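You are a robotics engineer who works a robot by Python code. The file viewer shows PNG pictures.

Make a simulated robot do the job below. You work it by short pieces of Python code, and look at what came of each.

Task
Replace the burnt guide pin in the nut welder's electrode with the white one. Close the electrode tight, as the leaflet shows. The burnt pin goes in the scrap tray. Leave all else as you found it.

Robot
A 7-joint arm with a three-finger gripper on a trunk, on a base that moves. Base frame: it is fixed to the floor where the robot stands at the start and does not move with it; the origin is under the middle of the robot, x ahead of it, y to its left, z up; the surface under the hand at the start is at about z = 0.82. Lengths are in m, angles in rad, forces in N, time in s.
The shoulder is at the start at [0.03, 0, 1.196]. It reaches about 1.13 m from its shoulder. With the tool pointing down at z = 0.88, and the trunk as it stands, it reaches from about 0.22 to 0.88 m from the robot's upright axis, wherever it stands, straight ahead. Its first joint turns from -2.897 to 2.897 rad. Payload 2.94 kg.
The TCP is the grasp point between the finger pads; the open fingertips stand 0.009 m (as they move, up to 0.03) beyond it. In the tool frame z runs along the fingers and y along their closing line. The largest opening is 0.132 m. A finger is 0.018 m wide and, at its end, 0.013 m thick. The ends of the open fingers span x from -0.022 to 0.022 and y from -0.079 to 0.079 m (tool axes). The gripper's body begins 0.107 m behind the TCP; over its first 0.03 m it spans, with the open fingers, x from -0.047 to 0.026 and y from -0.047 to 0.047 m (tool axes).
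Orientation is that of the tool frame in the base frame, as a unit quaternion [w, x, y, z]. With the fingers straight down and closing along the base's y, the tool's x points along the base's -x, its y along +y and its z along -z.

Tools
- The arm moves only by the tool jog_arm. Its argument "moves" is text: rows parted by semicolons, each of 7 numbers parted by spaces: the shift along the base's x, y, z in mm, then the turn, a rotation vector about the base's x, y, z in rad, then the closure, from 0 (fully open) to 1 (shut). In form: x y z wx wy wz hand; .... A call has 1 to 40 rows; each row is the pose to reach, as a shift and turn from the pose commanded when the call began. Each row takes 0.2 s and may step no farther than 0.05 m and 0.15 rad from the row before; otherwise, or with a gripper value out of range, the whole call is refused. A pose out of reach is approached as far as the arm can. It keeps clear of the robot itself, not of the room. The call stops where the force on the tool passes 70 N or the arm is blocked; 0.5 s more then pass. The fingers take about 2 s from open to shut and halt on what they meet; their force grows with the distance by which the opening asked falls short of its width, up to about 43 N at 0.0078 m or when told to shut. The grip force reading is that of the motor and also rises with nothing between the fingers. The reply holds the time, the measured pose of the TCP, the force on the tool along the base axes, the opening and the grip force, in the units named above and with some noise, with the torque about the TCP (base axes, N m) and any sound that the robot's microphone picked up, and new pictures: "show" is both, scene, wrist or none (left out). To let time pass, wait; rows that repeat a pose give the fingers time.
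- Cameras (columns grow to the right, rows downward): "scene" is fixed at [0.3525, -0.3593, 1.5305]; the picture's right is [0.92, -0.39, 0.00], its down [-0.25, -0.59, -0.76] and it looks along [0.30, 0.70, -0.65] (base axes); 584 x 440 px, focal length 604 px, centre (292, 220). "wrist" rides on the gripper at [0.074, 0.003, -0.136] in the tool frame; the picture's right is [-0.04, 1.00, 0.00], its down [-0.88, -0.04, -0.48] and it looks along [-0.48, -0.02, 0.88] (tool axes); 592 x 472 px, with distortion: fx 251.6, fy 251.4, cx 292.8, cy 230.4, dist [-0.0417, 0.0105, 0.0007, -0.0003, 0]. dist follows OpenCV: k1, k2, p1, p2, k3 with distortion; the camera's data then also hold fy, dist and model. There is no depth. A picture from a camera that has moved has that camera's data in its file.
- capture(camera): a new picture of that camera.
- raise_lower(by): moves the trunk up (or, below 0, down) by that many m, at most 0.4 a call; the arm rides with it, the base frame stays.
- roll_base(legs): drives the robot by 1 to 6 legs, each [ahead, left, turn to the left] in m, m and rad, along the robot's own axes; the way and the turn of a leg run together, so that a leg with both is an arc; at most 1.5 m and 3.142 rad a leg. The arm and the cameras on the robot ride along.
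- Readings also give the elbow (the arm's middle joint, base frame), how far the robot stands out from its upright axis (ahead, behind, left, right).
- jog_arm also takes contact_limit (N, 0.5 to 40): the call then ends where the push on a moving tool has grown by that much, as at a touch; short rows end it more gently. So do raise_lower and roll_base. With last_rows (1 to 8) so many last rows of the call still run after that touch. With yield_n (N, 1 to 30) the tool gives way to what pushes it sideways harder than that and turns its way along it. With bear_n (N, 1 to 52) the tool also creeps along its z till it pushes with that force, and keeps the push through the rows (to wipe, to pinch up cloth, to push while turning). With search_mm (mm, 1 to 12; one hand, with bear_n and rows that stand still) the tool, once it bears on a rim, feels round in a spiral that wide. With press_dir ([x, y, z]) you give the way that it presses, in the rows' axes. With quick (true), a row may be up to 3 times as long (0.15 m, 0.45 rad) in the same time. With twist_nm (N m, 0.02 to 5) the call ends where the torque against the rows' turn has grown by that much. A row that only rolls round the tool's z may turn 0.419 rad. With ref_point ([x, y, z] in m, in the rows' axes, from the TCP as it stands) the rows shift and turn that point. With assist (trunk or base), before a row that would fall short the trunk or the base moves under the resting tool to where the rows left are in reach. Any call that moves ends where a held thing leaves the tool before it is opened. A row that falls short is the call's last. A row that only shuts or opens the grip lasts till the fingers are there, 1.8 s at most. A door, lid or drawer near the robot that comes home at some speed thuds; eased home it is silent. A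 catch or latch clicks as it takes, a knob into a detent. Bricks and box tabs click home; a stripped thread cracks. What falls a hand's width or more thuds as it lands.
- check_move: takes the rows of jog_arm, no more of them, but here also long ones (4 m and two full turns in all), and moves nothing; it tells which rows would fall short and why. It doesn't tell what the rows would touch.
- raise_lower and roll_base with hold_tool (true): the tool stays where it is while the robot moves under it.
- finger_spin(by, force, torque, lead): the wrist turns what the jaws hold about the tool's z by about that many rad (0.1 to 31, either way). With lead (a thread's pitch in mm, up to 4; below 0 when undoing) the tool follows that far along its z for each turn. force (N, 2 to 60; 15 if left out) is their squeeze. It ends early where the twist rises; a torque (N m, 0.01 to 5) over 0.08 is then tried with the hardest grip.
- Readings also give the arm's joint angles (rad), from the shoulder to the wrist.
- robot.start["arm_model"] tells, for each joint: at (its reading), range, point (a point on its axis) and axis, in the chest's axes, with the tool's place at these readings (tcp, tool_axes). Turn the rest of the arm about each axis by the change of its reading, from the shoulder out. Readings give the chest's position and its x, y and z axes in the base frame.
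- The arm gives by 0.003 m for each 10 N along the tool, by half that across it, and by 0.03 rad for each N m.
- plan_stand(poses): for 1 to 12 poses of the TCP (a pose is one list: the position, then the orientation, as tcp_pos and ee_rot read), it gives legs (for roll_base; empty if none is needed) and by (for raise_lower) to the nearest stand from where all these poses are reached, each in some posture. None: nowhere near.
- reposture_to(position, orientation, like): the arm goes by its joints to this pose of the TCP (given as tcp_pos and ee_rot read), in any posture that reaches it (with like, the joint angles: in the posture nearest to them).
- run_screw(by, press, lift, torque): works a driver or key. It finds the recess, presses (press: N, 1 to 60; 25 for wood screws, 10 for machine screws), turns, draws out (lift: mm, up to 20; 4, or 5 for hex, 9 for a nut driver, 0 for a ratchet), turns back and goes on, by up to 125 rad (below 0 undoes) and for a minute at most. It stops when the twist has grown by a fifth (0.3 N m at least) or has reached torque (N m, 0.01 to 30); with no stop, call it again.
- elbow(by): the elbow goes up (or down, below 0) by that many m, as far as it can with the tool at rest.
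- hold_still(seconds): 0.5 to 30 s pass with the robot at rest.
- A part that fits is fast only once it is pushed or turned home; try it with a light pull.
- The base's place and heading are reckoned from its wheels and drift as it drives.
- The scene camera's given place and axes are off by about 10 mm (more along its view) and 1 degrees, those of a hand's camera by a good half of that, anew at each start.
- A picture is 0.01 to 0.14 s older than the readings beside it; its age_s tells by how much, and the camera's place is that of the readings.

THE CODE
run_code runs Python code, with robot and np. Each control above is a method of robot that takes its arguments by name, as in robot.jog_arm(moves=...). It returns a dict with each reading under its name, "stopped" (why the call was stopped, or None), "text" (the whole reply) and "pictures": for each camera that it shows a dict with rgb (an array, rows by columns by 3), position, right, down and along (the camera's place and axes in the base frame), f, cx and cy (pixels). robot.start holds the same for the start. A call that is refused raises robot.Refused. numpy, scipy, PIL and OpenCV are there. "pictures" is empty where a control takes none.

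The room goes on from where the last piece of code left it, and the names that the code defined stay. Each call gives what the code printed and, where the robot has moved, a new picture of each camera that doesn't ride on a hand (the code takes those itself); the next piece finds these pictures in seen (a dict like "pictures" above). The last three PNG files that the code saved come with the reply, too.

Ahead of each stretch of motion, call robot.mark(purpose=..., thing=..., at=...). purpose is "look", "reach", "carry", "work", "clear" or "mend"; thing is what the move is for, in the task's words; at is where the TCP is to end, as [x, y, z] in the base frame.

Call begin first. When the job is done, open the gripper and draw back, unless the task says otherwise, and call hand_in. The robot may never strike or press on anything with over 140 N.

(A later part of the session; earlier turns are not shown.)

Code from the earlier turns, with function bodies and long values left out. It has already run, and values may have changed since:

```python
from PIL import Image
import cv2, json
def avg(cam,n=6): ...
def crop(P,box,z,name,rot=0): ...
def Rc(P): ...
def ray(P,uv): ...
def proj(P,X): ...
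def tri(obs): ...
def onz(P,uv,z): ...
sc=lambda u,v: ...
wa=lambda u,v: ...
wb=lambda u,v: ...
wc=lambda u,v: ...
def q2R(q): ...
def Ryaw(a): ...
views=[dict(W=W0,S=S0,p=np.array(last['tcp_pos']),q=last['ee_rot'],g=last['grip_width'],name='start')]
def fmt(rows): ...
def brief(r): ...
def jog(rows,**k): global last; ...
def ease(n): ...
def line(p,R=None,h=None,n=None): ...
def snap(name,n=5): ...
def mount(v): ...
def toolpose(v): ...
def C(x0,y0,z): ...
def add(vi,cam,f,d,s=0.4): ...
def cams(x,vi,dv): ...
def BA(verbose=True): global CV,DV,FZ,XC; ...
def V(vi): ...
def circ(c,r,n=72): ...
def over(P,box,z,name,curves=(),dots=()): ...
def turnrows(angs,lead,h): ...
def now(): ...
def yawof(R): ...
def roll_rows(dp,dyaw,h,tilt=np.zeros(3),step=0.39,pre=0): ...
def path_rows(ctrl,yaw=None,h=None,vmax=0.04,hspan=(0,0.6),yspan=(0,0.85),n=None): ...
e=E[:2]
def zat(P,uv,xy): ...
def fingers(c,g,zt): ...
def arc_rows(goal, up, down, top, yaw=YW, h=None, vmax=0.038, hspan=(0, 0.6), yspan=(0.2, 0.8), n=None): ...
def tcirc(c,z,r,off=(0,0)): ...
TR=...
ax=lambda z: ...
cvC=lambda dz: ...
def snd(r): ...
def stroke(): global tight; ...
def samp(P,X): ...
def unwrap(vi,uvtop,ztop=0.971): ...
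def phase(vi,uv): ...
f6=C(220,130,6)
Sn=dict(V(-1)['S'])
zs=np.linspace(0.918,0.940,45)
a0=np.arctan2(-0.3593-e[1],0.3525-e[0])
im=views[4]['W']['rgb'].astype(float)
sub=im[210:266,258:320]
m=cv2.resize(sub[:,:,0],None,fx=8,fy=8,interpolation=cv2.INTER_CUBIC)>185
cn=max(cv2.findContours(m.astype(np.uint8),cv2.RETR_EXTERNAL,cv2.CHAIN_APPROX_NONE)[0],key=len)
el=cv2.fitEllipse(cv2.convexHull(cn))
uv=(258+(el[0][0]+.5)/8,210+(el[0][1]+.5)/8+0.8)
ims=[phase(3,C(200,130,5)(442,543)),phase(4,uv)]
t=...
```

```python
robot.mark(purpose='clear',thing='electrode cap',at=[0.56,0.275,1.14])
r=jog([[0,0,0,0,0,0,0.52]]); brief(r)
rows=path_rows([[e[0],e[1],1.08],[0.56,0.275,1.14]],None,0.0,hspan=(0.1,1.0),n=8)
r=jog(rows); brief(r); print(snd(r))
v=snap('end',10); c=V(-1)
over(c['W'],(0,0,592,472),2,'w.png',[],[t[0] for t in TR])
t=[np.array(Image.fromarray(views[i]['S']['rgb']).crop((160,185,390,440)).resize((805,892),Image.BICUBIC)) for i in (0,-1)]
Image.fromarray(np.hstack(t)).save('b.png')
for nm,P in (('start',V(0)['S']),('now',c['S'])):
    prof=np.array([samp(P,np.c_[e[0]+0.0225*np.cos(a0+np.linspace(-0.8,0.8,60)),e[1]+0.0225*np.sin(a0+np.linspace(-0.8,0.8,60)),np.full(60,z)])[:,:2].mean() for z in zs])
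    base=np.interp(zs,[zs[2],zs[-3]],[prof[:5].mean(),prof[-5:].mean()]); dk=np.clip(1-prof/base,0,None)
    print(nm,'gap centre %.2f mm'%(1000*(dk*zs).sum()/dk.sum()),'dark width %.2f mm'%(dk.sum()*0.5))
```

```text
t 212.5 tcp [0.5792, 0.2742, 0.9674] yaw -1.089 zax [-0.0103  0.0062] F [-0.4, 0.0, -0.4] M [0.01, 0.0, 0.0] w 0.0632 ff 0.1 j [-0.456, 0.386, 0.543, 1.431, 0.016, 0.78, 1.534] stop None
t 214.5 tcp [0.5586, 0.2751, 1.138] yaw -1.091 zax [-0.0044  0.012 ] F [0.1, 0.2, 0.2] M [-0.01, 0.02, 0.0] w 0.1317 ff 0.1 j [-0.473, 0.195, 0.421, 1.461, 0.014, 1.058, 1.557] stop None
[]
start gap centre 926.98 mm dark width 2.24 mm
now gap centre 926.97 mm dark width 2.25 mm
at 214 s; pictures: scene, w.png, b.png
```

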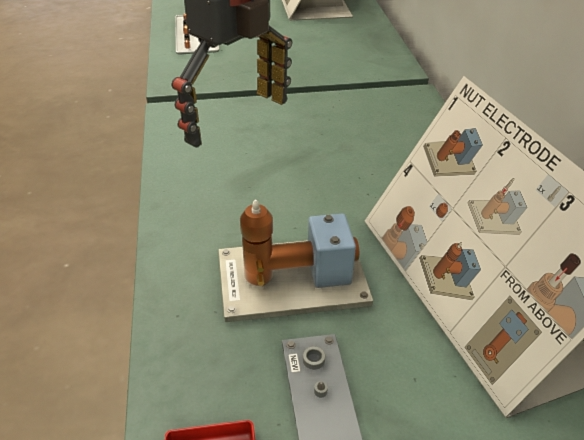

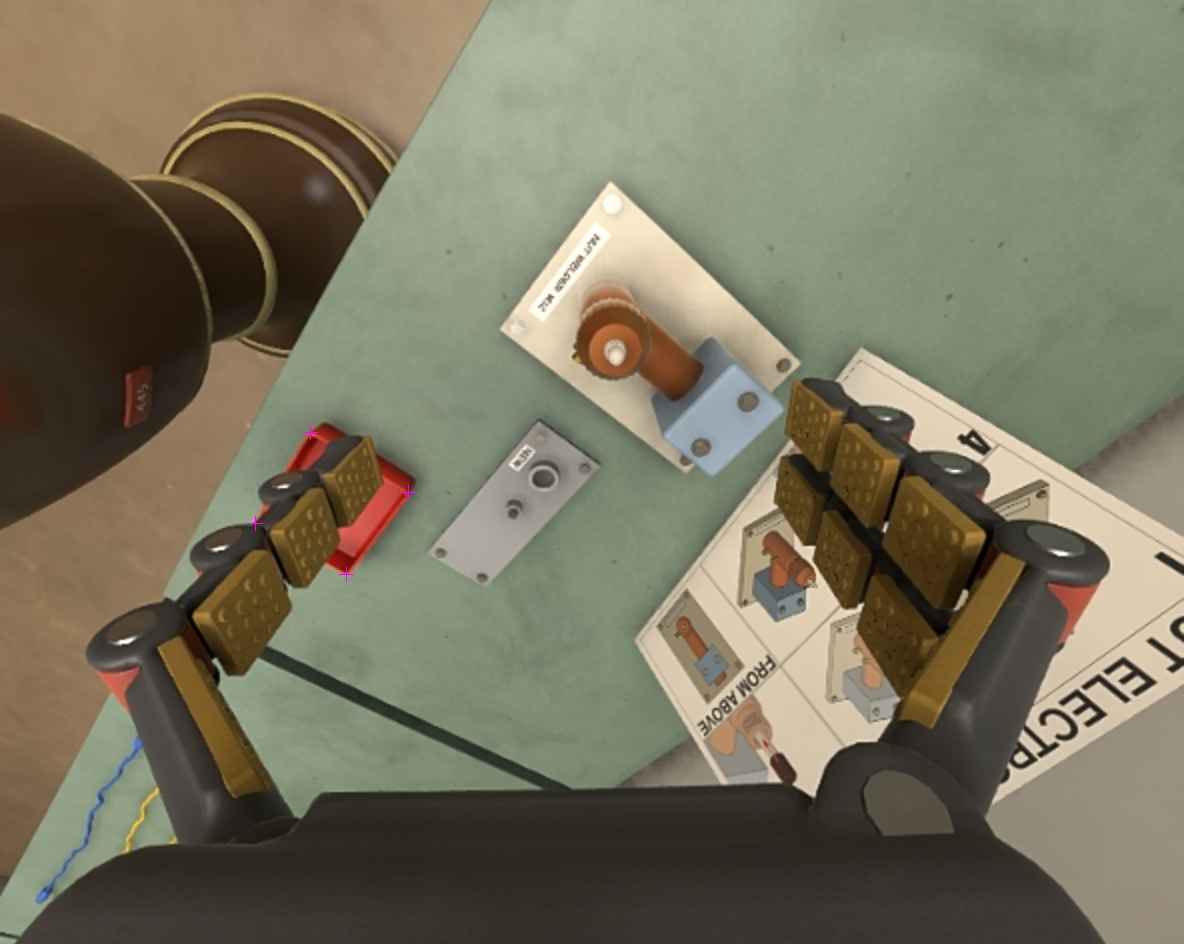

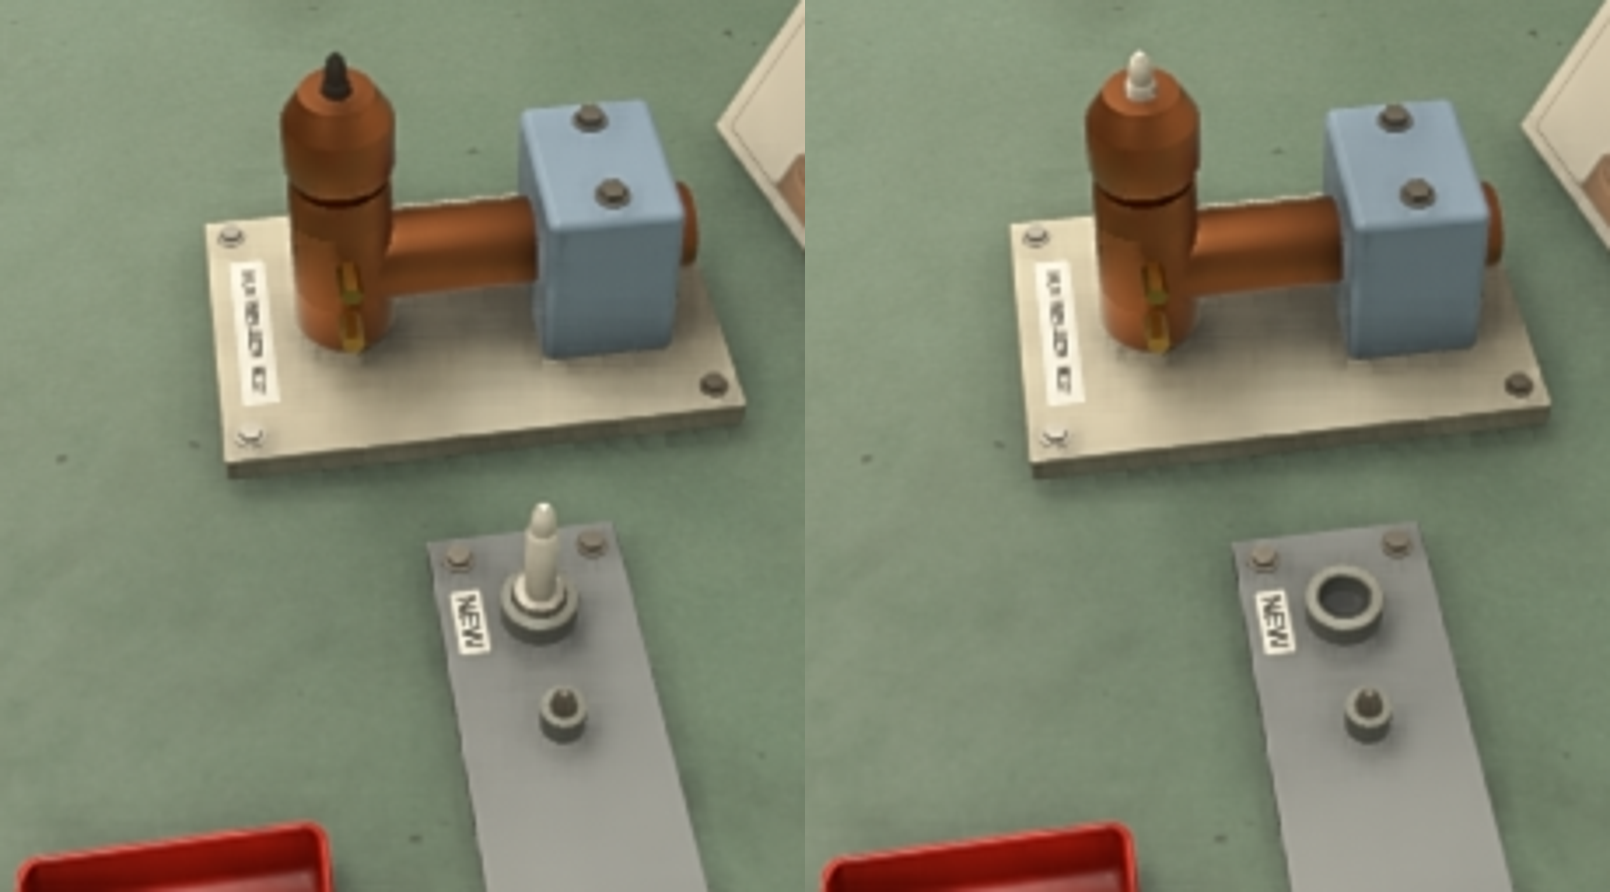

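Request:
hand_in()

```text
Handed in.
```

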